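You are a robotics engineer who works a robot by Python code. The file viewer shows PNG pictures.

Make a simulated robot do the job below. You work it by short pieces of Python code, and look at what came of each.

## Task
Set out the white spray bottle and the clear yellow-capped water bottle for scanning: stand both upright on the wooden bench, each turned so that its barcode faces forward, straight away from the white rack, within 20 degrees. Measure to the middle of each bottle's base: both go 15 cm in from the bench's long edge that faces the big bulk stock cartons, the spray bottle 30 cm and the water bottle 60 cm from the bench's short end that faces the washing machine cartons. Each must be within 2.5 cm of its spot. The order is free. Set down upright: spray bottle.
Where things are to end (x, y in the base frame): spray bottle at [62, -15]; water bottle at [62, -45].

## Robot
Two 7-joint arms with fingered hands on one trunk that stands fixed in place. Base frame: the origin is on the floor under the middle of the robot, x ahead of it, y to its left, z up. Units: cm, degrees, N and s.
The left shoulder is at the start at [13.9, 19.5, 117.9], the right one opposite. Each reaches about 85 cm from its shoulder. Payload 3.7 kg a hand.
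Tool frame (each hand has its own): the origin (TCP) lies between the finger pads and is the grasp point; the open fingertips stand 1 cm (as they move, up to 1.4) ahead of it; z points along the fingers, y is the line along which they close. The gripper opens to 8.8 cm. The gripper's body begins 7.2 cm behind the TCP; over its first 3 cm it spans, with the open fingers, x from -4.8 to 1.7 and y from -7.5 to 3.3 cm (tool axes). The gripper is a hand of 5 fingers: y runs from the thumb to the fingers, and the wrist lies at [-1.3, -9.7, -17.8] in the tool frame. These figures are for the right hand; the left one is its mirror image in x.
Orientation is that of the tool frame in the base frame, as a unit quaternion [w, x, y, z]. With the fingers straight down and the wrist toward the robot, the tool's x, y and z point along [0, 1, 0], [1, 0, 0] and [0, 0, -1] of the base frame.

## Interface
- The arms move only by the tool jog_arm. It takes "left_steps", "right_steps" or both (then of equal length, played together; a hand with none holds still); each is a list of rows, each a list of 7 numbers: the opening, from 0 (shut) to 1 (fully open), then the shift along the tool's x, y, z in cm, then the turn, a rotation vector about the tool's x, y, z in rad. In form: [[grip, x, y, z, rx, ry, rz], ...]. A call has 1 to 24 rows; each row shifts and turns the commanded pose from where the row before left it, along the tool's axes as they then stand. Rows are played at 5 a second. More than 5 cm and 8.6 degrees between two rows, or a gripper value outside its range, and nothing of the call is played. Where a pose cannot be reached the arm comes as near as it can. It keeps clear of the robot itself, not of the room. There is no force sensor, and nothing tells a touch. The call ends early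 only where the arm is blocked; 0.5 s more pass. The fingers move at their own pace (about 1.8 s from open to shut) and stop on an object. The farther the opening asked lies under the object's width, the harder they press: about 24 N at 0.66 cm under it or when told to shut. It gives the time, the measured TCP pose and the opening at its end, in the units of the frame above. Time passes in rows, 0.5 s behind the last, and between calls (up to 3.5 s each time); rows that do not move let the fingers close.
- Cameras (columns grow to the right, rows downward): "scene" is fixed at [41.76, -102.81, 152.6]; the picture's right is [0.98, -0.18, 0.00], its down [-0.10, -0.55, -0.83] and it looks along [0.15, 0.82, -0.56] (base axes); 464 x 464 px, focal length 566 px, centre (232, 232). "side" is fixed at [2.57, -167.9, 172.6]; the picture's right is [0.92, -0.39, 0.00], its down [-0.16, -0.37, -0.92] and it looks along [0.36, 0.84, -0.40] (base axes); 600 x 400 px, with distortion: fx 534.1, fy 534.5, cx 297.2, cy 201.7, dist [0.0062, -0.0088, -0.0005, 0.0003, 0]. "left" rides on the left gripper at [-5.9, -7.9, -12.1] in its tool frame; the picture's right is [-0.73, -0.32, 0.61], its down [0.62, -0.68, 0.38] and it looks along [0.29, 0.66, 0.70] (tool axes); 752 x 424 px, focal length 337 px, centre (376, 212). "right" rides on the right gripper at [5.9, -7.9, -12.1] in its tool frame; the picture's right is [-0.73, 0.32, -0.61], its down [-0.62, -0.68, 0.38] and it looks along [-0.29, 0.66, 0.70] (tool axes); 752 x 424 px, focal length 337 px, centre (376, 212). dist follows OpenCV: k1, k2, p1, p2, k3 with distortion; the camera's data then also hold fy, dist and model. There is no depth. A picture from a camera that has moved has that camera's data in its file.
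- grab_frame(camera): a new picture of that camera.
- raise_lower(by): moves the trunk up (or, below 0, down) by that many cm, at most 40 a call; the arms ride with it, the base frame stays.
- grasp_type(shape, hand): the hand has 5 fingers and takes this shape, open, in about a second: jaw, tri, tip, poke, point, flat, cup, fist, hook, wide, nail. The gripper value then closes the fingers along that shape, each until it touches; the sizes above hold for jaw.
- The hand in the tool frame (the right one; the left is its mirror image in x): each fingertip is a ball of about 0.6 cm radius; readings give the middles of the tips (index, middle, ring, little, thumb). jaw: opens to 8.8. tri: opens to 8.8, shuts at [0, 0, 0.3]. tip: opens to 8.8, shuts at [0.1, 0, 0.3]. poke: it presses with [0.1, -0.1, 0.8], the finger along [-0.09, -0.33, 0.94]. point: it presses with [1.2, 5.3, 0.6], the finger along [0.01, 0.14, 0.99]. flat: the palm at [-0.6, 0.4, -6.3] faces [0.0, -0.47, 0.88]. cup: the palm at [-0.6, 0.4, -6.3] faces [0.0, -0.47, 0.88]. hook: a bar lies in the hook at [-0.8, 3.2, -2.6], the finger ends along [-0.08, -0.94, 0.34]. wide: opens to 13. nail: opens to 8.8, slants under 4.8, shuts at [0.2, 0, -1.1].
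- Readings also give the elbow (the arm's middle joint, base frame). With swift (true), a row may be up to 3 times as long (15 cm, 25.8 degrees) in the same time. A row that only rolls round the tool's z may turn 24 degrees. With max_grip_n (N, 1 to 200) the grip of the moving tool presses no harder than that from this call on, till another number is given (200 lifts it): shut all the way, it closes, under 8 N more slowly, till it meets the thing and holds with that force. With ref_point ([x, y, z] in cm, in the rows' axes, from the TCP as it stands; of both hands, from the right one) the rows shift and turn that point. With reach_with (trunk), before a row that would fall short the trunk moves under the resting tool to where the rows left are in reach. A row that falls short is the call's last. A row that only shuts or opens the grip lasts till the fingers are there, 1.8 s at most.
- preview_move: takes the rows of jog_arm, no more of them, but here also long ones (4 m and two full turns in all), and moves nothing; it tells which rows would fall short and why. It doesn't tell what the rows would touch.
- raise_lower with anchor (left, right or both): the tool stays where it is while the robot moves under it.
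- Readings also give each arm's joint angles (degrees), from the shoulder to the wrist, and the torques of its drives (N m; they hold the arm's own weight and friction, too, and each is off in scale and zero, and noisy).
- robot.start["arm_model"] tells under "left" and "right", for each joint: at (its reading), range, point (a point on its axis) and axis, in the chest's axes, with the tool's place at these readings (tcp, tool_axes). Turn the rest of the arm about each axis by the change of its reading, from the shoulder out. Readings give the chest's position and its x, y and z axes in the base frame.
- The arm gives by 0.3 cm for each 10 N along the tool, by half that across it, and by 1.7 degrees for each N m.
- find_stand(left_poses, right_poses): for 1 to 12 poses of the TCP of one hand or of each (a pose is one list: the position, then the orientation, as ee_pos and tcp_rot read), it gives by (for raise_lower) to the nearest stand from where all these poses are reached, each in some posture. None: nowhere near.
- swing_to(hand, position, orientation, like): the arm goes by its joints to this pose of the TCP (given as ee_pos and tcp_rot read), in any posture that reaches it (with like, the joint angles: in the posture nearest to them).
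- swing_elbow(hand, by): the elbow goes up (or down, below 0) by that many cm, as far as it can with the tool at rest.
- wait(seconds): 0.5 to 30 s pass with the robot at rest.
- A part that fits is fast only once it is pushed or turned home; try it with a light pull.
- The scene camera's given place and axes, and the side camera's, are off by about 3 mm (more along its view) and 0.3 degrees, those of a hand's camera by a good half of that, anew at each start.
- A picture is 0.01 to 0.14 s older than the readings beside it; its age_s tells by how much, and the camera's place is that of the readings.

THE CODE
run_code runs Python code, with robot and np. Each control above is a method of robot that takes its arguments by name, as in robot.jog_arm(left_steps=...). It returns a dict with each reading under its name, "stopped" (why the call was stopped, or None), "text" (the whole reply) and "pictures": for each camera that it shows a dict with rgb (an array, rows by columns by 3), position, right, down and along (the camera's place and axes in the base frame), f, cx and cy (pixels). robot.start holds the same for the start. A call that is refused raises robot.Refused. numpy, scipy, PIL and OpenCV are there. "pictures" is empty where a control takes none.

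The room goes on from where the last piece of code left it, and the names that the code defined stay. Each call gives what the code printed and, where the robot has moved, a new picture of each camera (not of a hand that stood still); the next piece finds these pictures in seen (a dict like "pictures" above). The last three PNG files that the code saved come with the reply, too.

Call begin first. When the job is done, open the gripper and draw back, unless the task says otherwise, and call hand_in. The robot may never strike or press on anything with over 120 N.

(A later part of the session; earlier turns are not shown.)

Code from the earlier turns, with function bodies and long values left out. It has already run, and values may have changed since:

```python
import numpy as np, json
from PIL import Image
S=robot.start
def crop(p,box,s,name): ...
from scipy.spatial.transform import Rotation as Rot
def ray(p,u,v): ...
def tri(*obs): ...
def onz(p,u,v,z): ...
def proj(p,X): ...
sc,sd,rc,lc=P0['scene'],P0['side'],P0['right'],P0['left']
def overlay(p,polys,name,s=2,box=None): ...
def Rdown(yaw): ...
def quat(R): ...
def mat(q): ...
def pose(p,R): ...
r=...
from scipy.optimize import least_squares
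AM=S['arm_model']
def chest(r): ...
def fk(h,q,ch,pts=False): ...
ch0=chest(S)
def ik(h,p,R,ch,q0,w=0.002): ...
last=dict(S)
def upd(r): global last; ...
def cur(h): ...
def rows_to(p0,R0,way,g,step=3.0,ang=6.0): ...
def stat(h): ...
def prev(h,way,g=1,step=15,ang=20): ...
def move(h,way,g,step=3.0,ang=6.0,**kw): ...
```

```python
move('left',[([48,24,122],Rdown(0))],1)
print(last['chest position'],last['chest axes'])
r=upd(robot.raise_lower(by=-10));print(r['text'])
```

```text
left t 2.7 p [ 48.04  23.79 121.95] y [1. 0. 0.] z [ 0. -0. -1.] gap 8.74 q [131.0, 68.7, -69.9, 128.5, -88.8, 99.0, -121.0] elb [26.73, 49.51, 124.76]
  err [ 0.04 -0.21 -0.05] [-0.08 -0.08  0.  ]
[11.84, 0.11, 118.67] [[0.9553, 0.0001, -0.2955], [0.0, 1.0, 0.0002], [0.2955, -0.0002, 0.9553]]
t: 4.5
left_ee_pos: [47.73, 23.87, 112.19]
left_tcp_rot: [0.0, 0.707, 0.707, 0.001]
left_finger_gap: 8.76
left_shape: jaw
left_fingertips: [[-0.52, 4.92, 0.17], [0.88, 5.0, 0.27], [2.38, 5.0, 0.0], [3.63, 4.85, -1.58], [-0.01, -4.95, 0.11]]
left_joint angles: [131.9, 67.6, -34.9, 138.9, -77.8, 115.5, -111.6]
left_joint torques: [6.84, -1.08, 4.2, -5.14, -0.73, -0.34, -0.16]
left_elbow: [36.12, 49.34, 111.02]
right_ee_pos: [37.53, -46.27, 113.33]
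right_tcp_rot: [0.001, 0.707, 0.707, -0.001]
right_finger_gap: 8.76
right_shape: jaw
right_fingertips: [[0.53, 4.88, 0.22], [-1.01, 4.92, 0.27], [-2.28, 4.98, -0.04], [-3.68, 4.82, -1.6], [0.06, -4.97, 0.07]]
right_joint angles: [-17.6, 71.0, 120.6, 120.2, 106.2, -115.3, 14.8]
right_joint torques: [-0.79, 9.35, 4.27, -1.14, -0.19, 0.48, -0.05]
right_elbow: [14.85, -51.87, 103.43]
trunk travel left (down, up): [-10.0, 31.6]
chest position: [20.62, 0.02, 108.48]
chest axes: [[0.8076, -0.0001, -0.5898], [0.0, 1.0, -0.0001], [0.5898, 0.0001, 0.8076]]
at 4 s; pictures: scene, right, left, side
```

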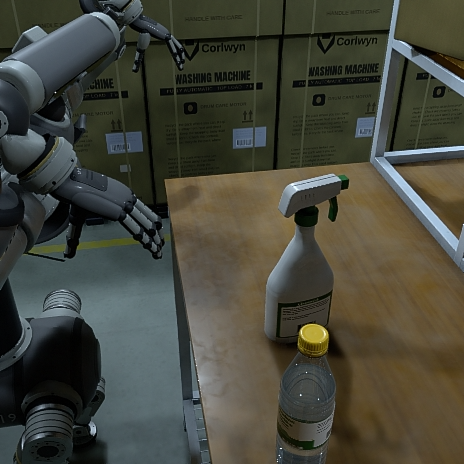

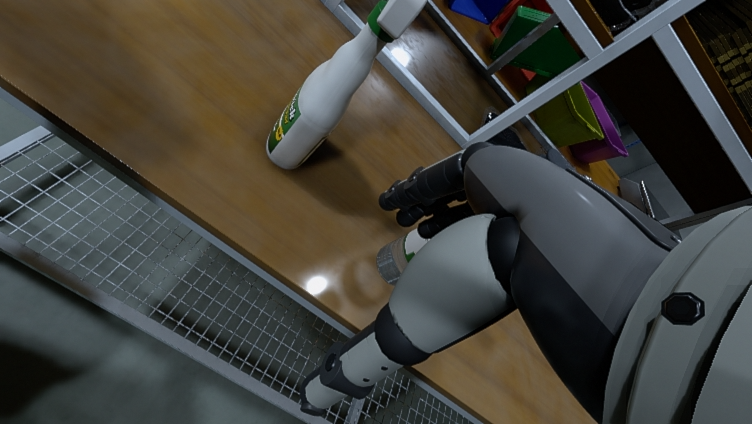

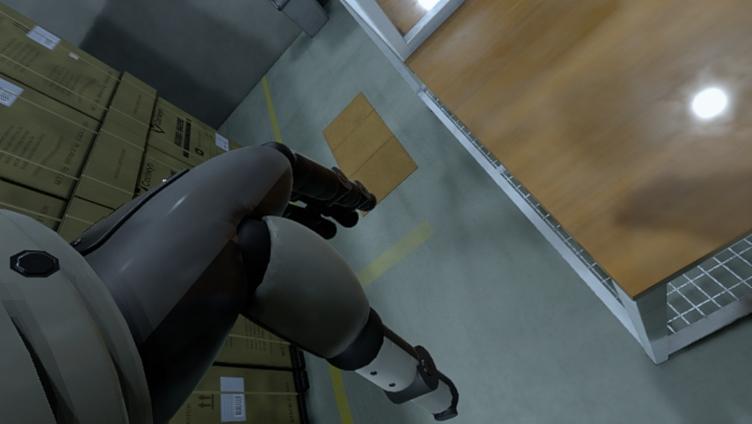

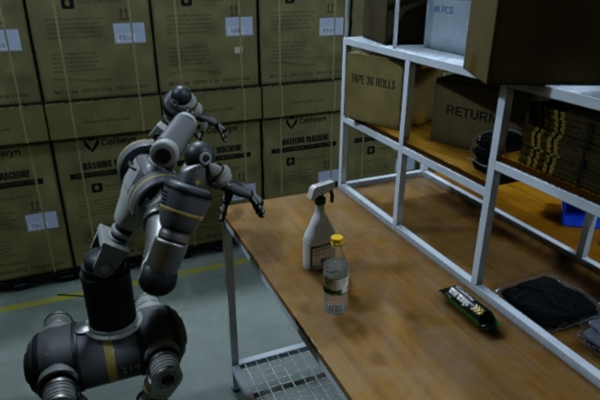

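```python
P1={k:dict(v) for k,v in seen.items()}
ch1=chest(last)
print('corner',tri((P1['left'],634,299),(sc,164.5,179.5),(sd,220,207.7)))
def Rg(yaw,t): return Rdown(yaw)@Rot.from_rotvec([0,-np.radians(t),0]).as_matrix()
def simpath(h,path,ch,q0,show=True):
    q=np.array(q0,float);out=[]
    for p,R in path:
        q,e=ik(h,np.array(p,float),R,ch,q);P=fk(h,q,ch,True)[2];out.append((q,e))
        if show: print('  ',np.round(p,1),'e %.2f'%e,np.round(q),'elb',np.round(P[3]),'wr',np.round(P[5]))
    return out
for t in (0,25):
    print('tilt',t)
    path=[([40+4*i,-46+1.1*i,120+0.3*i],Rg(100*i/6,t*i/6)) for i in range(7)]+[([64,-39.3,114],Rg(100,t))]+[([64-2*s,-39.3+24.3*s,117],Rg(100-100*s,t)) for s in np.linspace(0,1,6)]+[([62,-15,114],Rg(0,t)),([62,-15,121],Rg(0,t))]
    simpath('right',path,ch1,last['right_joint angles'])
```

```text
corner (array([47.16, 14.93, 88.6 ]), array([0.7 , 0.5 , 0.45]))
tilt 0
   [ 40. -46. 120.] e 2.03 [ -43.   77.  144.  112.  107. -112.   16.] elb [ 16. -52. 109.] wr [ 30. -48. 136.]
   [ 44.  -44.9 120.3] e 1.22 [ -44.   85.  144.  105.  111. -112.    5.] elb [ 21. -53. 110.] wr [ 35. -49. 137.]
   [ 48.  -43.8 120.6] e 0.01 [   0.   94.   96.   96.  115. -112.   -8.] elb [ 25. -52. 112.] wr [ 41. -50. 138.]
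   [ 52.  -42.7 120.9] e 0.00 [  -5.  100.   94.   87.  122. -110.  -24.] elb [ 28. -52. 114.] wr [ 47. -51. 139.]
   [ 56.  -41.6 121.2] e 0.00 [ -10.  109.   93.   75.  128. -112.  -41.] elb [ 32. -50. 117.] wr [ 53. -51. 139.]
   [ 60.  -40.5 121.5] e 0.00 [   2.  121.   62.   60.  143. -112.  -66.] elb [ 34. -47. 123.] wr [ 60. -50. 139.]
   [ 64.  -39.4 121.8] e 2.30 [   5.  135.   36.   52.  161. -112.  -92.] elb [ 37. -42. 127.] wr [ 65. -48. 139.]
   [ 64.  -39.3 114. ] e 0.00 [   1.  130.   35.   59.  159. -107.  -95.] elb [ 37. -44. 125.] wr [ 67. -49. 132.]
   [ 64.  -39.3 117. ] e 0.00 [   1.  133.   36.   53.  161. -112.  -95.] elb [ 38. -42. 126.] wr [ 67. -49. 135.]
   [ 63.6 -34.4 117. ] e 0.00 [ 13. 130.  31.  73. 160. -91. -71.] elb [ 33. -44. 127.] wr [ 63. -44. 135.]
   [ 63.2 -29.6 117. ] e 0.00 [ 24. 131.  24.  89. 157. -72. -49.] elb [ 30. -44. 129.] wr [ 59. -39. 135.]
   [ 62.8 -24.7 117. ] e 0.00 [ 33. 140.  16. 101. 157. -54. -26.] elb [ 26. -40. 133.] wr [ 56. -32. 135.]
   [ 62.4 -19.9 117. ] e 0.00 [ 34. 144.  23. 109. 139. -49.  13.] elb [ 26. -38. 135.] wr [ 54. -24. 135.]
   [ 62. -15. 117.] e 0.00 [ 25. 144.  42. 112. 116. -62.  55.] elb [ 30. -37. 134.] wr [ 52. -16. 135.]
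   [ 62 -15 114] e 0.00 [ 24. 144.  40. 116. 113. -58.  59.] elb [ 30. -38. 134.] wr [ 52. -16. 132.]
   [ 62 -15 121] e 0.00 [ 24. 144.  47. 105. 119. -68.  51.] elb [ 30. -37. 134.] wr [ 52. -16. 139.]
tilt 25
   [ 40. -46. 120.] e 2.03 [ -43.   77.  144.  112.  107. -112.   16.] elb [ 16. -52. 109.] wr [ 30. -48. 136.]
   [ 44.  -44.9 120.3] e 1.32 [ -43.   85.  144.  108.  108. -112.    4.] elb [ 21. -53. 110.] wr [ 34. -48. 137.]
   [ 48.  -43.8 120.6] e 0.01 [ -15.   93.  113.  101.  110. -112.  -10.] elb [ 25. -53. 111.] wr [ 39. -48. 138.]
   [ 52.  -42.7 120.9] e 0.00 [ -18.   98.  112.   95.  114. -108.  -27.] elb [ 28. -52. 113.] wr [ 44. -48. 139.]
   [ 56.  -41.6 121.2] e 0.00 [ -22.  103.  112.   87.  118. -106.  -44.] elb [ 30. -51. 114.] wr [ 49. -49. 139.]
   [ 60.  -40.5 121.5] e 0.00 [ -25.  110.  112.   78.  121. -107.  -62.] elb [ 34. -50. 115.] wr [ 54. -50. 139.]
   [ 64.  -39.4 121.8] e 0.00 [ -28.  118.  113.   65.  124. -111.  -81.] elb [ 38. -48. 116.] wr [ 59. -50. 138.]
   [ 64.  -39.3 114. ] e 0.00 [ -37.  109.  111.   78.  127. -101.  -84.] elb [ 35. -50. 112.] wr [ 59. -50. 131.]
   [ 64.  -39.3 117. ] e 0.00 [ -33.  112.  112.   74.  126. -105.  -83.] elb [ 36. -49. 114.] wr [ 59. -50. 134.]
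   [ 63.6 -34.4 117. ] e 0.00 [-32. 108. 111.  93. 118. -90. -56.] elb [ 34. -50. 113.] wr [ 56. -43. 134.]
   [ 63.2 -29.6 117. ] e 0.00 [-29. 110. 110. 106. 104. -85. -26.] elb [ 34. -50. 114.] wr [ 53. -35. 134.]
   [ 62.8 -24.7 117. ] e 0.00 [-25. 117. 107. 114.  90. -90.   5.] elb [ 37. -48. 117.] wr [ 51. -26. 134.]
   [ 62.4 -19.9 117. ] e 0.00 [ -21.  129.  102.  116.   83. -102.   33.] elb [ 42. -43. 120.] wr [ 51. -17. 134.]
   [ 62. -15. 117.] e 0.00 [ -16.  143.   94.  111.   84. -112.   56.] elb [ 44. -37. 125.] wr [ 52.  -9. 134.]
   [ 62 -15 114] e 0.00 [ -18.  142.   93.  115.   82. -111.   60.] elb [ 45. -38. 124.] wr [ 52.  -9. 131.]
   [ 62 -15 121] e 0.37 [  -9.  144.   90.  105.   88. -110.   52.] elb [ 42. -37. 128.] wr [ 52.  -9. 138.]
at 4 s; pictures: none, as the robot has not moved
```

```python
T=20
way=[([44,-44,118],Rg(25,8)),([50,-42,121],Rg(55,15)),([56,-41,122],Rg(80,T)),([61.5,-39.8,121],Rg(100,T)),([64,-39.3,114],Rg(100,T)),([64,-39.3,117],Rg(100,T)),([62,-15,117],Rg(0,T)),([62,-15,114],Rg(0,T)),([62,-12.5,121],Rg(0,T))]
prev('right',way,step=30,ang=30)
```

```text
13 every row is in reach
right fingertips at the last pose, as now bent (base frame): [[67.1, -12.1, 120.6], [67.2, -13.5, 121.0], [67.2, -14.7, 121.7], [67.0, -15.4, 123.7], [57.2, -12.6, 120.9]]
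at 4 s; pictures: scene, side
```

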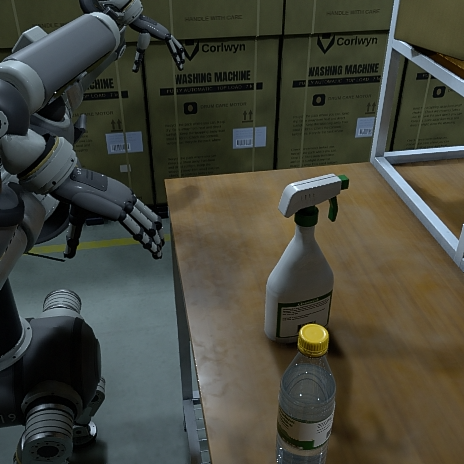

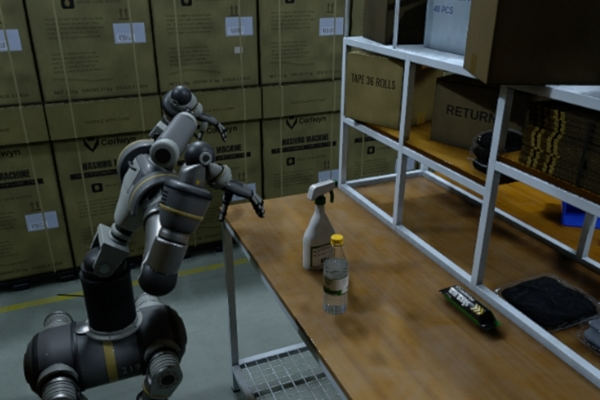

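```python
r=move('right',way[:2],1)
Pa={k:dict(v) for k,v in r['pictures'].items()}
r=move('right',way[2:4],1)
print(last['chest position'],Pa.keys())
```

```text
right t 7.2 p [ 50.31 -42.09 120.75] y [0.57 0.82 0.  ] z [ 0.21 -0.14 -0.97] gap 8.76 q [-17.1, 95.9, 113.1, 98.0, 116.8, -108.3, -29.6] elb [26.69, -52.15, 111.93]
  err [ 0.31 -0.09 -0.25] [ 0.3   0.07 -0.09]
right t 9.5 p [ 61.51 -39.66 120.98] y [-0.17  0.99 -0.  ] z [ 0.34  0.06 -0.94] gap 8.76 q [-24.0, 115.4, 108.4, 68.1, 127.9, -113.7, -77.2] elb [36.87, -48.27, 116.29]
  err [ 0.01  0.14 -0.02] [-0.21 -0.13 -0.14]
[20.83, -0.01, 108.16] dict_keys([])
at 9 s; pictures: scene, right, side
```

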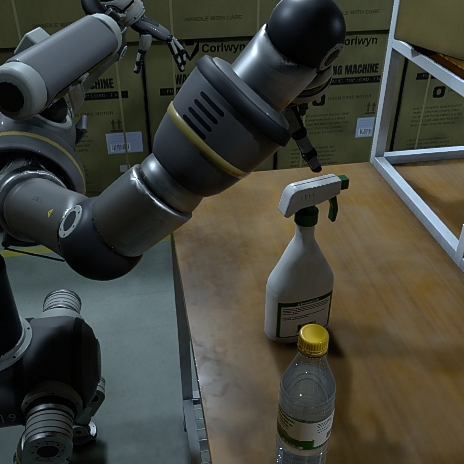

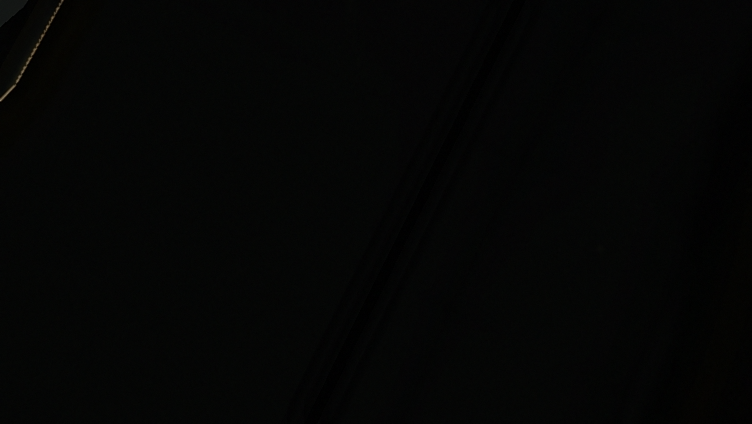

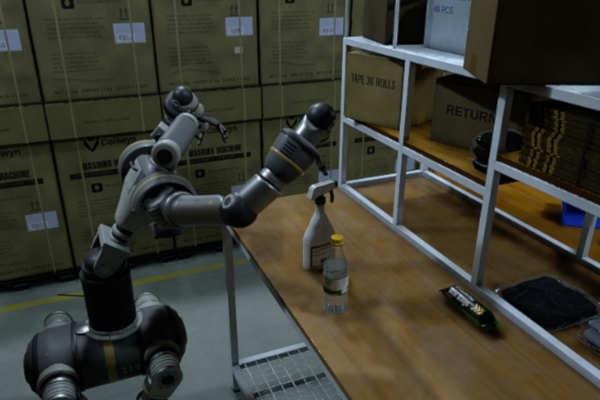

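```python
print(last['right_joint torques'])
ch=chest(last)
def camclear(h,q,ch):
    p,R,P=fk(h,q,ch,True);c=p+R@np.array([5.9 if h=='right' else -5.9,-7.9,-12.1])
    m=AM[h]
    # forearm axis = joint 5 axis through P[4], P[5]
    d=P[5]-P[4];d/=np.linalg.norm(d);v=c-P[5]
    return np.linalg.norm(np.cross(v,d)),-v@d
print(camclear('right',last['right_joint angles'],ch),camclear('right',S['right_joint angles'],ch0))
def chest_at(pitch):
    # circle fit through the two known chest poses
    a=np.radians(pitch);s=(pitch-17.3)/(36.15-17.3)
    c=np.array([11.9+8.72*s,0,118.5-10.0*s]);C=Rot.from_rotvec([0,a,0]).as_matrix();return c,C
rng=np.random.default_rng(0)
def best(h,p,R,ch,n=10):
    rg=np.array(AM[h]['range']);out=[]
    for i in range(n):
        q,e=ik(h,np.array(p,float),R,ch,rg[:,0]+(rg[:,1]-rg[:,0])*rng.random(7),w=0.0005)
        if e<0.1: out.append(q)
    return out
for pitch in(27,36):
  for t in (20,35,50):
    c=chest_at(pitch);print('pitch',pitch,'tilt',t)
    for q in best('right',[64,-39.3,114],Rg(100,t),c,7): print('   ',np.round(q),np.round(camclear('right',q,c),1),np.round(fk('right',q,c,True)[2][3]))
```

```text
[12.9, 6.75, 6.67, 0.69, 0.23, 0.36, 0.04]
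(np.float64(2.1843918844455437), np.float64(9.05214115733579)) (np.float64(9.035621160594784), np.float64(2.2546631085822315))
pitch 27 tilt 20
    [ 151.   66. -106.   71.  -43.   93.   85.] [5.9 7.2] [ 32. -49. 121.]
    [ 167.    9.  132.   71. -123. -101. -158.] [9.1 1.9] [ 41. -27. 136.]
    [ 158.    3.  116.   71. -108. -112. -164.] [9.1 2.2] [ 44. -24. 133.]
    [-27. 114.  71.  71. -43.  92.  85.] [6.  7.1] [ 32. -49. 121.]
    [107.  59. -34.  71. -72. 112.  98.] [2.7 8.9] [ 37. -47. 112.]
pitch 27 tilt 35
    [  11.  141.  -13.   82. -161.  -70. -146.] [9.3 0.3] [ 28. -41. 136.]
    [  10.  144.  -16.   82. -157.  -71. -148.] [9.3 0.1] [ 29. -40. 137.]
    [  90.   59.  -12.   82.  104. -106.  -87.] [3.8 8.5] [ 35. -48. 107.]
    [ 12. 131.  -1.  82.   3.  68.  46.] [9.2 1.4] [ 27. -45. 133.]
    [127.  75. -72.  82. -53.  85.  83.] [6.8 6.4] [ 29. -51. 115.]
    [ -2. 109.  40.  82. -33.  74.  71.] [8.2 4.4] [ 27. -50. 123.]
    [  89.   53.   -4.   82.   97. -112.  -86.] [2.9 8.9] [ 37. -46. 106.]
pitch 27 tilt 50
    [159.   1. 112.  91.  91. 112. -12.] [ 9.3 -1.1] [ 44. -23. 134.]
    [  78.   46.   14.   91.   92. -109.  -92.] [3.7 8.5] [ 37. -44. 101.]
    [ 19. 134. -15.  91.  21.  59.  22.] [ 9.  -2.2] [ 24. -44. 134.]
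    [ 158.   83. -112.   91.  -42.   67.   69.] [8.7 3.3] [ 24. -52. 116.]
    [ 21. 130. -11.  91.  14.  57.  27.] [ 9.1 -1.8] [ 23. -45. 133.]
pitch 36 tilt 20
    [ -36.  111.  109.   75.  127. -105.  -82.] [3.7 8.6] [ 36. -49. 113.]
    [ 19. 125.  20.  75. -18.  87.  73.] [7.1 6. ] [ 31. -46. 125.]
    [ -6. 112.  66.  75. -40.  96.  90.] [5.2 7.7] [ 33. -49. 118.]
    [128.  64. -45.  75. -62. 112. 102.] [2.5 9. ] [ 38. -49. 110.]
pitch 36 tilt 35
    [-46. 104. 120.  85. -54.  93.  91.] [5.5 7.5] [ 32. -51. 110.]
    [  1. 104.  61.  85. -42.  84.  83.] [6.9 6.3] [ 29. -51. 115.]
pitch 36 tilt 50
    [ 89.  64.   3.  94. 109. -98. -88.] [4.9 7.9] [ 35. -50. 101.]
    [  39.  137.  -19.   94. -161.  -63. -153.] [ 9.2 -1.2] [ 24. -43. 131.]
    [105.  83. -32.  94. -53.  80.  82.] [7.3 5.8] [ 29. -52. 108.]
    [ 89.  63.   4.  94. -71.  99.  92.] [4.7 8. ] [ 36. -49. 101.]
    [  35.  144.  -25.   94. -150.  -66. -161.] [ 9.1 -1.8] [ 25. -40. 134.]
    [154.  86. -86.  94. -47.  76.  78.] [7.9 5. ] [ 27. -52. 110.]
at 9 s; pictures: none, as the robot has not moved
```

```python
T=30
r=upd(robot.swing_elbow(hand='right',by=12));stat('right')
r=move('right',[([60.5,-39.9,120.3],Rg(100,T))],1)
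print(camclear('right',last['right_joint angles'],chest(last)),last['right_joint torques'])
```

```text
right t 11.9 p [ 61.52 -39.84 121.14] y [-0.17  0.99 -0.  ] z [ 0.34  0.06 -0.94] gap 8.76 q [23.4, 127.4, 23.2, 67.9, 163.5, -97.2, -102.0] elb [30.23, -45.24, 127.29]
right t 12.8 p [ 60.35 -39.8  120.44] y [-0.18  0.98 -0.  ] z [ 0.49  0.09 -0.87] gap 8.76 q [30.0, 115.7, 29.0, 78.7, 153.8, -90.4, -99.4] elb [26.9, -48.76, 122.19]
  err [-0.15  0.1   0.14] [-0.24 -0.16  0.26]
(np.float64(6.387954550197079), np.float64(6.776374631889367)) [8.01, 15.23, 7.47, -2.57, 0.5, 0.15, -0.05]
at 13 s; pictures: scene, right, side
```

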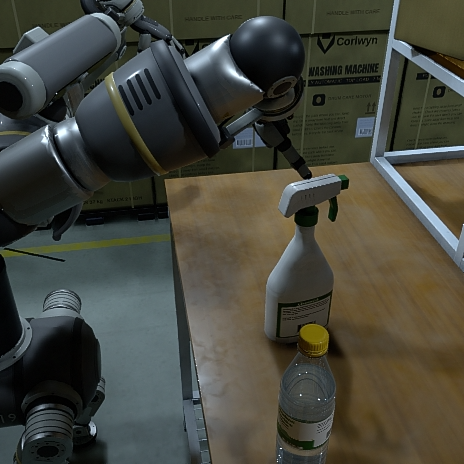

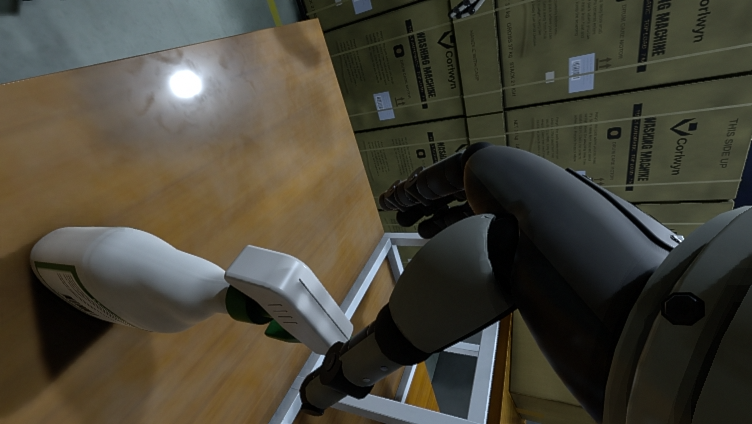

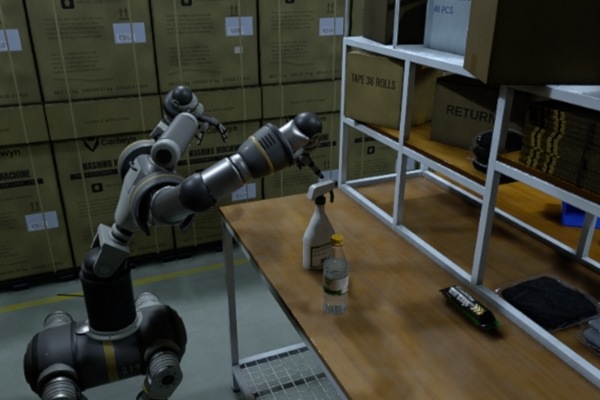

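```python
P2={k:dict(v) for k,v in seen.items()}
crop(P2['right'],(200,230,380,370),6,'a.png');crop(sc,(270,165,360,235),12,'b.png');crop(rc,(305,22,385,115),11,'c.png')
```

```text
at 13 s; pictures: a.png, b.png, c.png
```

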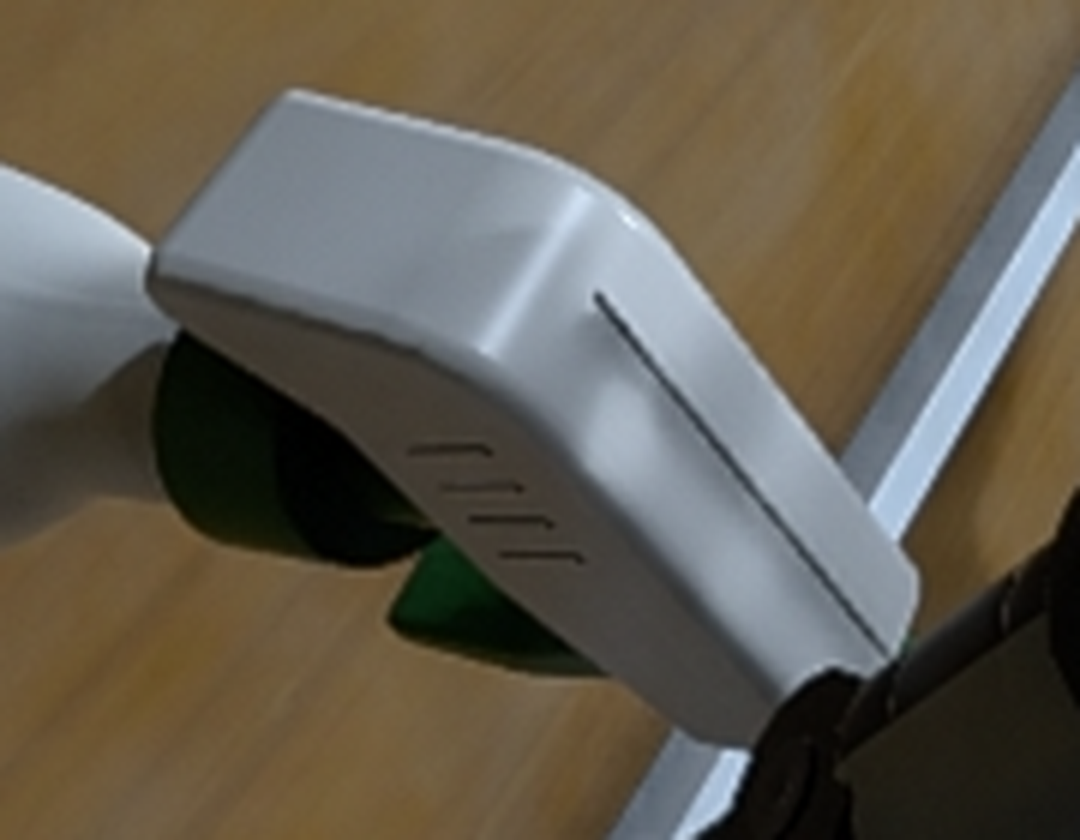

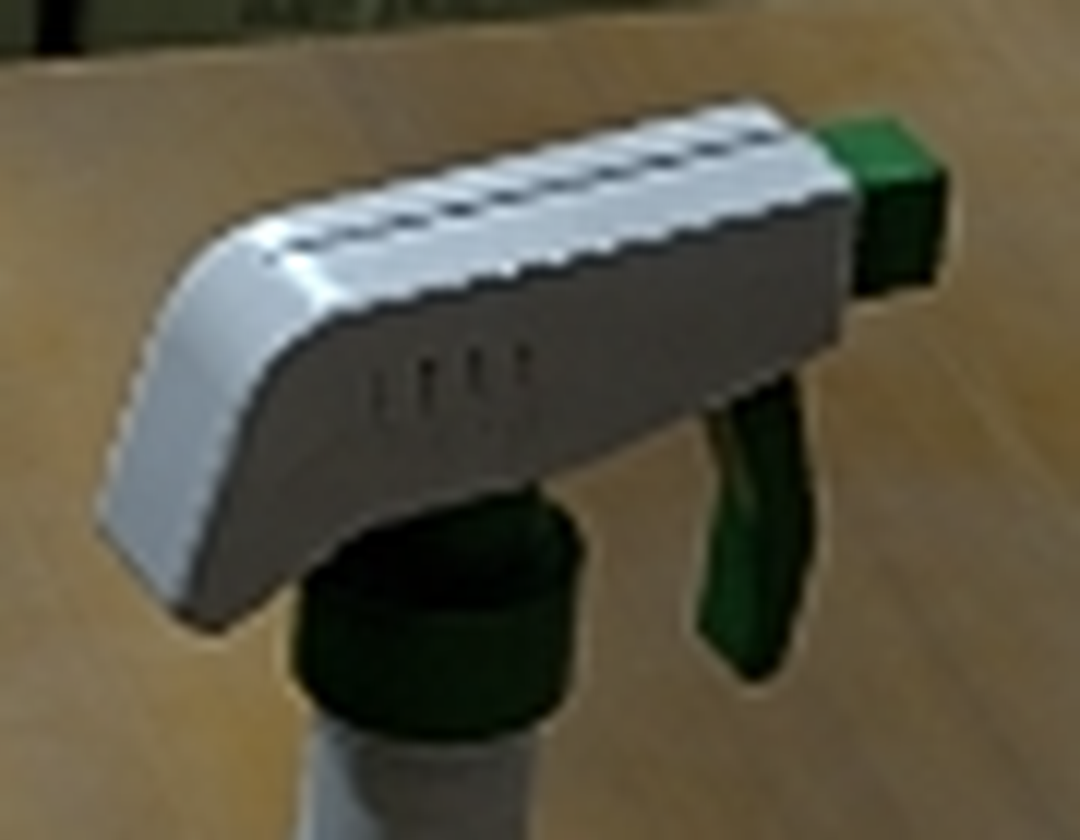

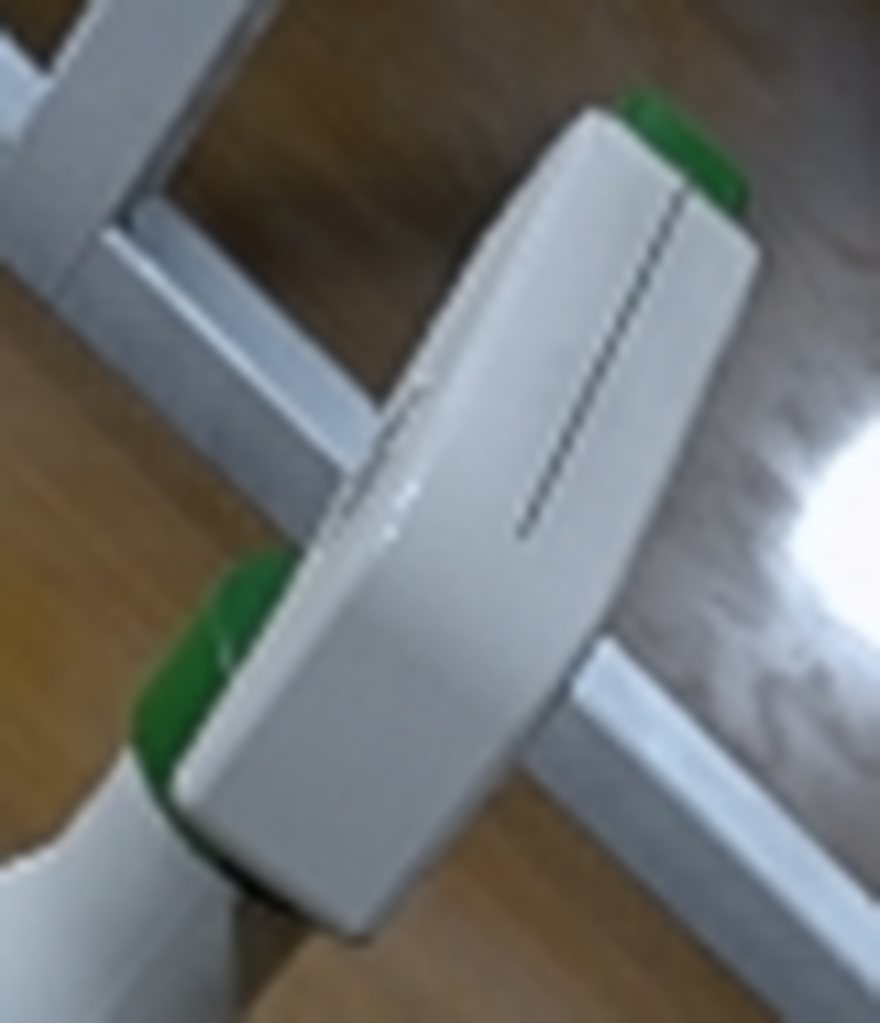

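```python
r2=P2['right']
A=lambda u,v:(r2,200+u/6,230+v/6);B=lambda u,v:(sc,270+u/12,165+v/12);C=lambda u,v:(rc,305+u/11,22+v/11)
s0,e=tri(A(597,293),B(265,257),C(521,538));print(s0,e)
s1,e=tri(A(890,655),B(790,132),C(686,193));print(s1,e)
print('dir',np.degrees(np.arctan2(*(s1-s0)[1::-1])))
t0,e=tri(A(290,90),B(98,522),C(172,795));print(t0,e)
t1,e=tri(A(150,275),B(185,618),C(352,938));print(t1,e,np.linalg.norm(t1-t0))
print('front lower near',tri(A(690,740),B(840,342)))
print('rib',tri(A(410,452),B(380,415)),tri(A(583,560),B(528,345)))
print('lower edge kink',tri(A(328,418),B(345,535)))
print('collar',tri(A(215,430),B(437,660),(sd,270+302/6,160+250/6)))
```

```text
[ 61.48 -39.39 115.56] [0.17 0.18 0.23]
[ 67.88 -38.26 115.82] [0.25 0.27 0.31]
dir 10.022824674196986
[ 60.   -38.48 111.76] [0.15 0.15 0.2 ]
[ 60.47 -40.6  111.66] [0.12 0.18 0.23] 2.16995445317226
front lower near (array([ 68.67, -38.96, 113.47]), array([0.1, 0.1]))
rib (array([ 62.65, -40.37, 113.88]), array([0.22, 0.22])) (array([ 64.64, -39.73, 114.34]), array([0.06, 0.06]))
lower edge kink (array([ 62.58, -40.1 , 112.35]), array([0., 0.]))
collar (array([ 63.71, -39.78, 110.15]), array([0.37, 0.25, 0.12]))
at 13 s; pictures: none, as the robot has not moved
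```

```python
r=upd(robot.grasp_type(shape='tri',hand='right'));print(r['right_fingertips'])
G=np.array([63.7,-39.05,113.9]);RG=Rg(100,T)
r=move('right',[(G-4*RG[:,2],RG)],0.75,step=1.5)
r=move('right',[(G,RG)],0.75,step=1.0)
print(last['right_fingertips'],camclear('right',last['right_joint angles'],chest(last)))
```

```text
[[0.68, 4.93, 0.16], [-0.77, 5.03, 0.27], [-2.15, -0.6, -4.27], [-3.1, -0.7, -4.78], [0.06, -4.97, 0.07]]
right t 14.8 p [ 61.81 -39.31 117.18] y [-0.17  0.99  0.01] z [ 0.49  0.09 -0.87] gap 6.52 q [27.9, 113.7, 28.4, 82.1, 152.3, -85.9, -100.1] elb [27.34, -49.58, 121.33]
  err [ 0.08  0.09 -0.18] [ 0.34  0.   -0.17]
right t 16.0 p [ 63.64 -39.02 113.91] y [-0.17  0.98 -0.01] z [ 0.49  0.08 -0.87] gap 6.67 q [23.5, 113.3, 28.4, 83.3, 151.4, -81.9, -102.6] elb [28.26, -49.24, 120.74]
  err [-0.06  0.03  0.01] [-0.42  0.05 -0.01]
[[0.7, 3.75, 0.39], [-0.61, 3.75, 0.15], [-2.05, -0.49, -4.57], [-3.12, -0.72, -5.26], [0.02, -4.0, 0.34]] (np.float64(7.3677002716875934), np.float64(5.695574079020811))
at 16 s; pictures: scene, right, side
```

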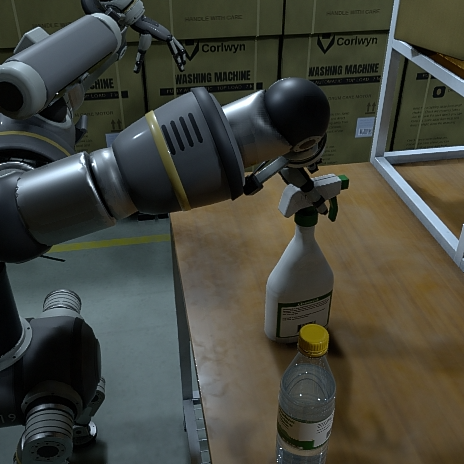

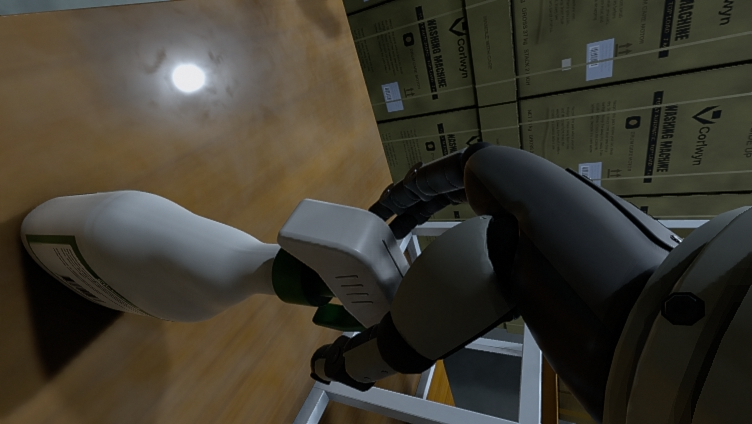

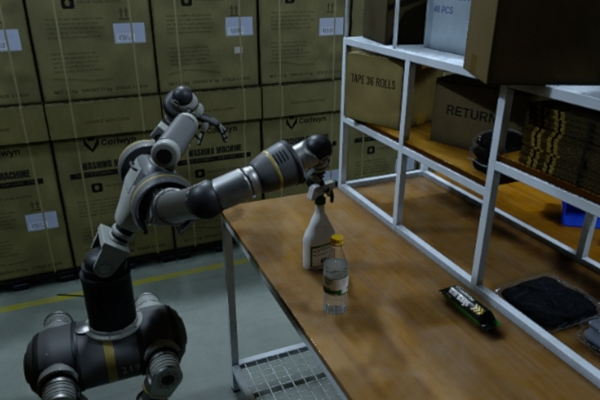

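```python
def grip(h,gs,**kw):
    r=upd(robot.jog_arm(**{h+'_steps':[[g,0,0,0,0,0,0] for g in gs]},**kw));stat(h);print(last[h+'_fingertips'],last[h+'_joint torques']);return r
grip('right',[0.55,0.4,0.34,0.34])
grip('right',[0.28,0.22,0.15,0,0,0])
```

```text
right t 18.5 p [ 63.62 -39.01 113.92] y [-0.17  0.98 -0.01] z [ 0.49  0.08 -0.87] gap 2.96 q [23.5, 113.3, 28.4, 83.3, 151.4, -82.0, -102.6] elb [28.26, -49.24, 120.74]
[[0.78, 2.03, 0.35], [-0.69, 2.05, 0.27], [-2.05, -0.49, -4.57], [-3.02, -0.73, -5.19], [0.04, -2.11, 0.14]] [9.5, 14.66, 8.15, -2.27, 0.43, 0.22, 0.0]
right t 20.3 p [ 63.61 -39.   113.91] y [-0.17  0.98 -0.  ] z [ 0.49  0.08 -0.87] gap 1.69 q [23.5, 113.3, 28.4, 83.3, 151.4, -82.0, -102.6] elb [28.26, -49.24, 120.74]
[[0.72, 1.56, 0.3], [-0.72, 1.55, 0.33], [-1.95, -0.64, -5.45], [-3.0, -0.61, -5.81], [0.02, -1.51, 0.23]] [9.44, 14.32, 8.01, -2.59, 0.27, 0.25, -0.05]
at 20 s; pictures: scene, right, side
```

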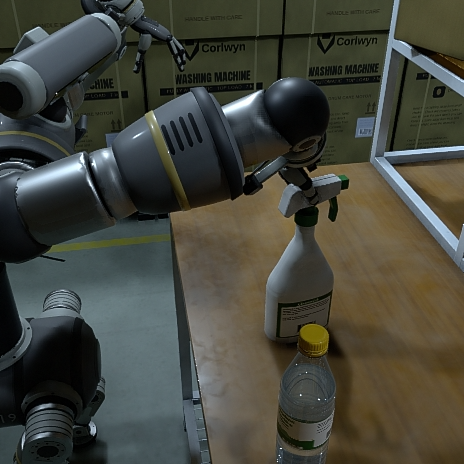

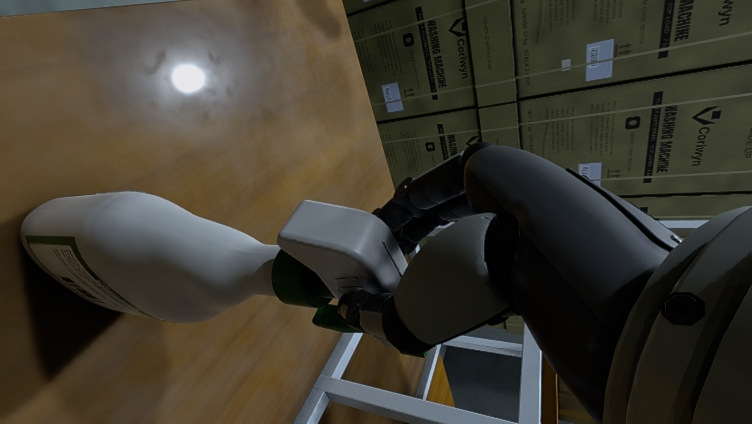

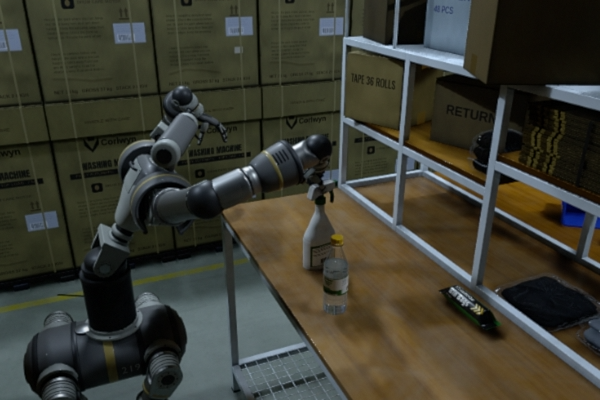

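```python
P3={k:dict(v) for k,v in seen.items()};pg,Rgr=cur('right')
r=move('right',[(pg+[0,0,2.0],Rgr)],0,step=0.4)
print(last['right_fingertips'],last['right_joint torques'])
now=robot.grab_frame(camera='right')['pictures']['right']
Image.fromarray((P3['right']['rgb']*0.5+now['rgb']*0.5).astype(np.uint8)).resize((1504,848)).save('a.png')
```

```text
right t 21.6 p [ 63.61 -39.14 115.95] y [-0.17  0.98 -0.01] z [ 0.49  0.08 -0.87] gap 1.63 q [21.7, 114.3, 32.3, 80.5, 151.4, -84.6, -101.3] elb [28.77, -49.33, 121.44]
  err [ 0.   -0.14  0.04] [-0.11 -0.01 -0.03]
[[0.72, 1.64, 0.38], [-0.7, 1.45, 0.39], [-2.1, -0.38, -5.55], [-3.14, -0.51, -5.84], [0.13, -1.51, 0.22]] [13.18, 16.65, 11.02, -3.54, 1.22, 0.75, -0.03]
at 22 s; pictures: scene, right, side, a.png
```

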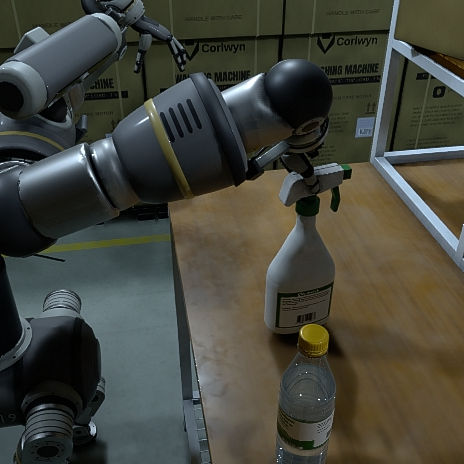

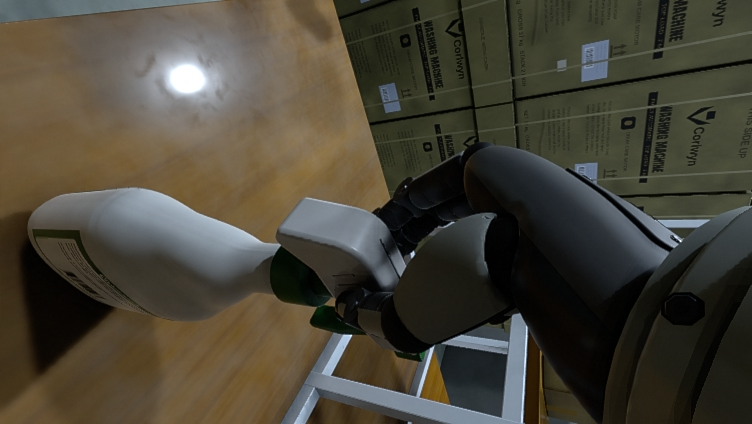

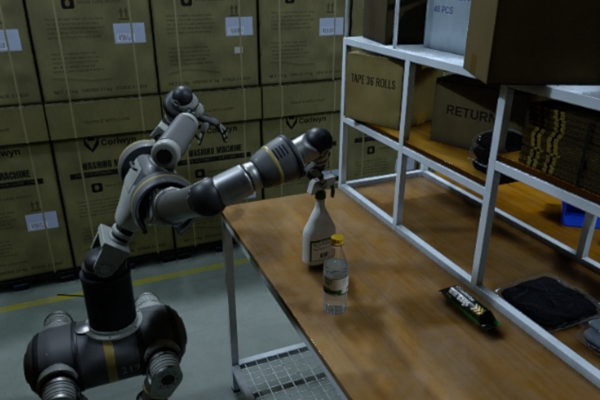

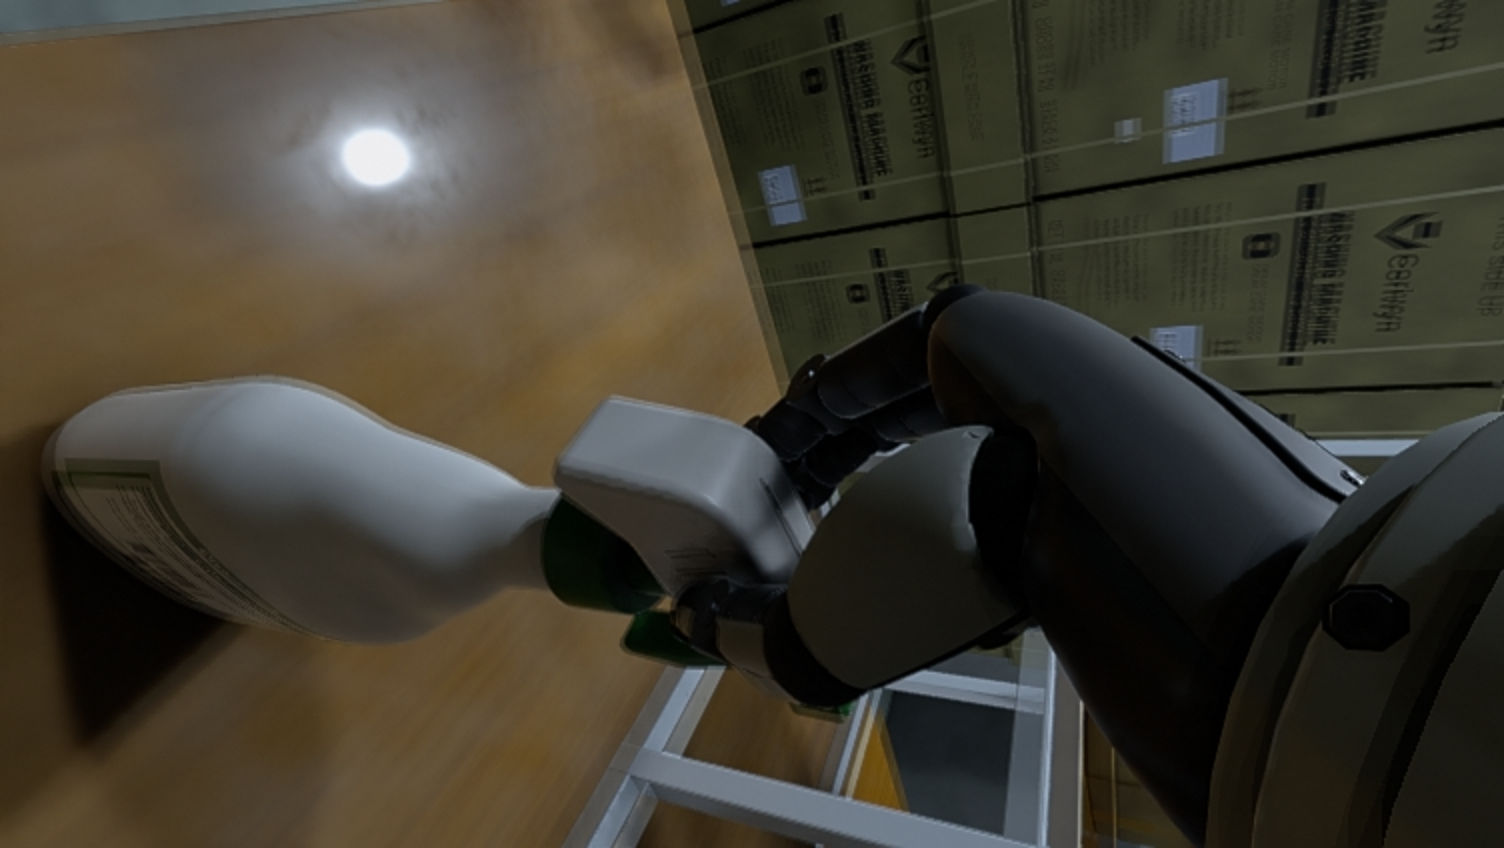

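```python
P4={k:dict(v) for k,v in seen.items()}
mid=([62.8,-27,116.2],Rg(52,T));end=([62,-15,116.2],Rg(3,T))
prev('right',[mid,end,([62,-15,113.7],Rg(3,T)),([62,-11.5,120],Rg(3,T))],g=0,step=30,ang=25)
```

```text
6 right hand would fall short: row 6 (row 6: joint 2 at its end (1 is at the shoulder); short by 3.7 cm and 0.0 degrees; another posture of the arm reaches the last pose; with reach_with the robot looks for a place from which the rows are in reach)
right fingertips at the last pose, as now bent (base frame): [[63.6, -11.0, 119.4], [63.5, -12.2, 120.2], [61.5, -10.6, 125.9], [61.5, -11.3, 126.8], [60.5, -11.6, 119.9]]
at 22 s; pictures: scene, side
```

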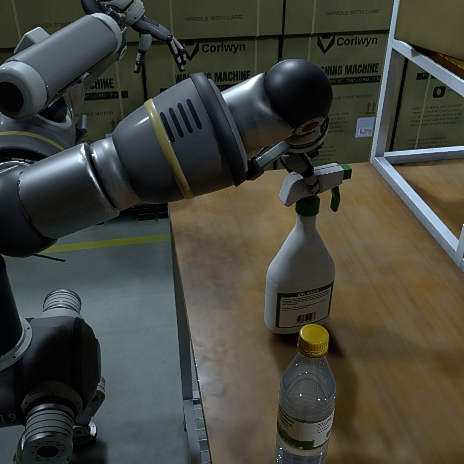

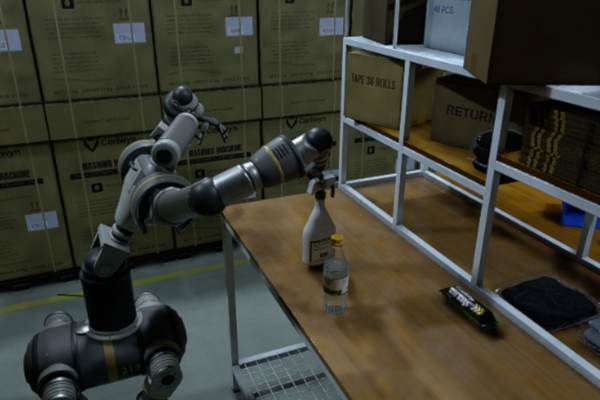

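```python
r=move('right',[mid],0,step=1.0,ang=2.5)
print(last['right_fingertips'],camclear('right',last['right_joint angles'],chest(last)))
for ret in (([62,-15,120],Rg(3,T)),([62,-15,120],Rg(3,15)),([61,-15,120],Rg(15,15))):
    prev('right',[end,([62,-15,113.7],Rg(3,T)),ret],g=0,step=30,ang=25)
```

```text
right t 26.7 p [ 62.78 -27.13 116.28] y [0.61 0.79 0.01] z [ 0.4  -0.29 -0.87] gap 1.62 q [41.8, 130.9, 18.2, 115.7, 124.8, -45.2, -26.7] elb [23.11, -44.25, 129.82]
  err [-0.02 -0.13  0.08] [ 0.82 -0.06  0.26]
[[0.74, 1.5, 0.28], [-0.65, 1.56, 0.32], [-2.1, -0.38, -5.55], [-3.14, -0.51, -5.84], [-0.09, -1.52, 0.26]] (np.float64(9.303100442780435), np.float64(-0.40834156480181116))
4 every row is in reach
right fingertips at the last pose, as now bent (base frame): [[63.6, -14.3, 119.2], [63.7, -15.5, 120.0], [61.6, -13.8, 125.7], [61.6, -14.5, 126.5], [60.6, -15.1, 119.7]]
4 every row is in reach
right fingertips at the last pose, as now bent (base frame): [[63.6, -14.1, 119.4], [63.7, -15.5, 119.8], [61.7, -15.4, 125.7], [61.7, -16.2, 126.4], [60.6, -15.0, 119.7]]
4 every row is in reach
right fingertips at the last pose, as now bent (base frame): [[62.4, -13.8, 119.4], [62.8, -15.1, 119.7], [60.9, -15.4, 125.7], [61.0, -16.3, 126.4], [59.7, -15.3, 119.7]]
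at 27 s; pictures: scene, right, side
```

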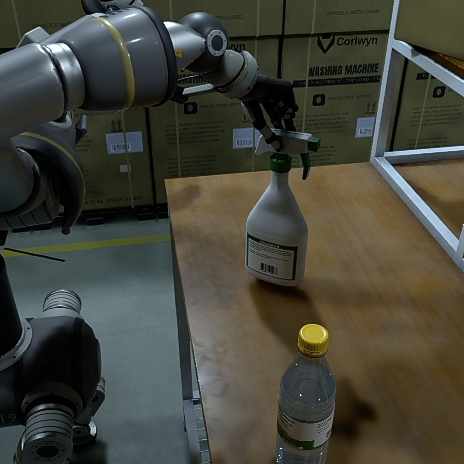

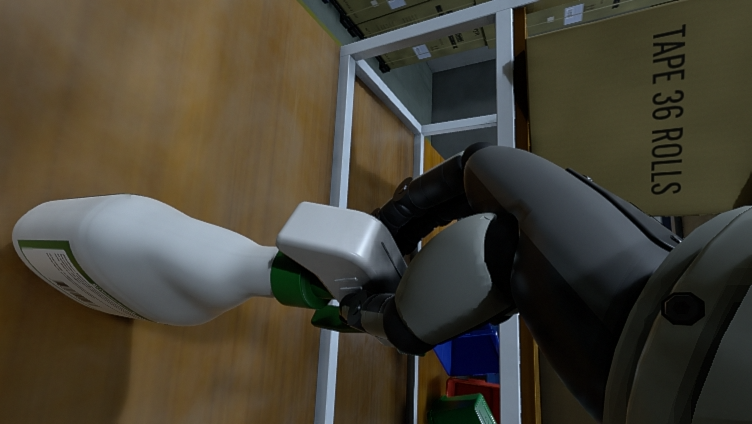

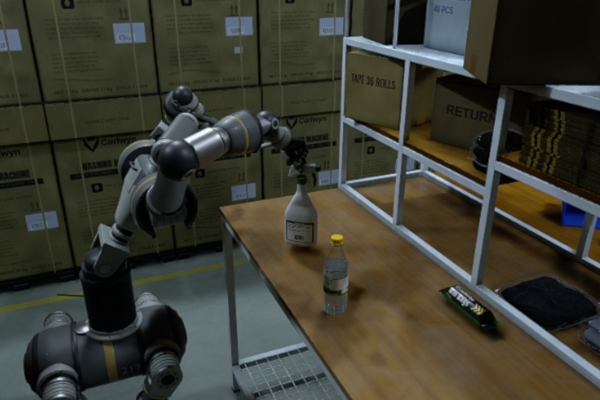

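```python
end=([62,-15,116.0],Rg(1,T))
r=move('right',[end],0,step=0.9,ang=2.2)
upd(robot.wait(seconds=1.5))
print(last['right_fingertips'],last['right_joint torques'])
now=robot.grab_frame(camera='right')['pictures']['right']
Image.fromarray((P3['right']['rgb']*0.5+now['rgb']*0.5).astype(np.uint8)).resize((1504,848)).save('a.png')
```

```text
right t 32.6 p [ 62.1  -14.78 115.77] y [ 1.    0.01 -0.  ] z [ 0.   -0.51 -0.86] gap 1.56 q [2.4, 147.0, 70.7, 112.3, 91.7, -98.0, 56.3] elb [39.97, -35.18, 130.85]
  err [ 0.1   0.22 -0.23] [-0.67  0.2  -0.22]
[[0.83, 1.62, 0.39], [-0.61, 1.58, 0.26], [-2.1, -0.38, -5.55], [-3.14, -0.51, -5.84], [0.14, -1.44, 0.18]] [15.62, 1.73, 8.46, -6.05, -1.43, -0.37, -0.07]
at 34 s; pictures: scene, right, side, a.png
```

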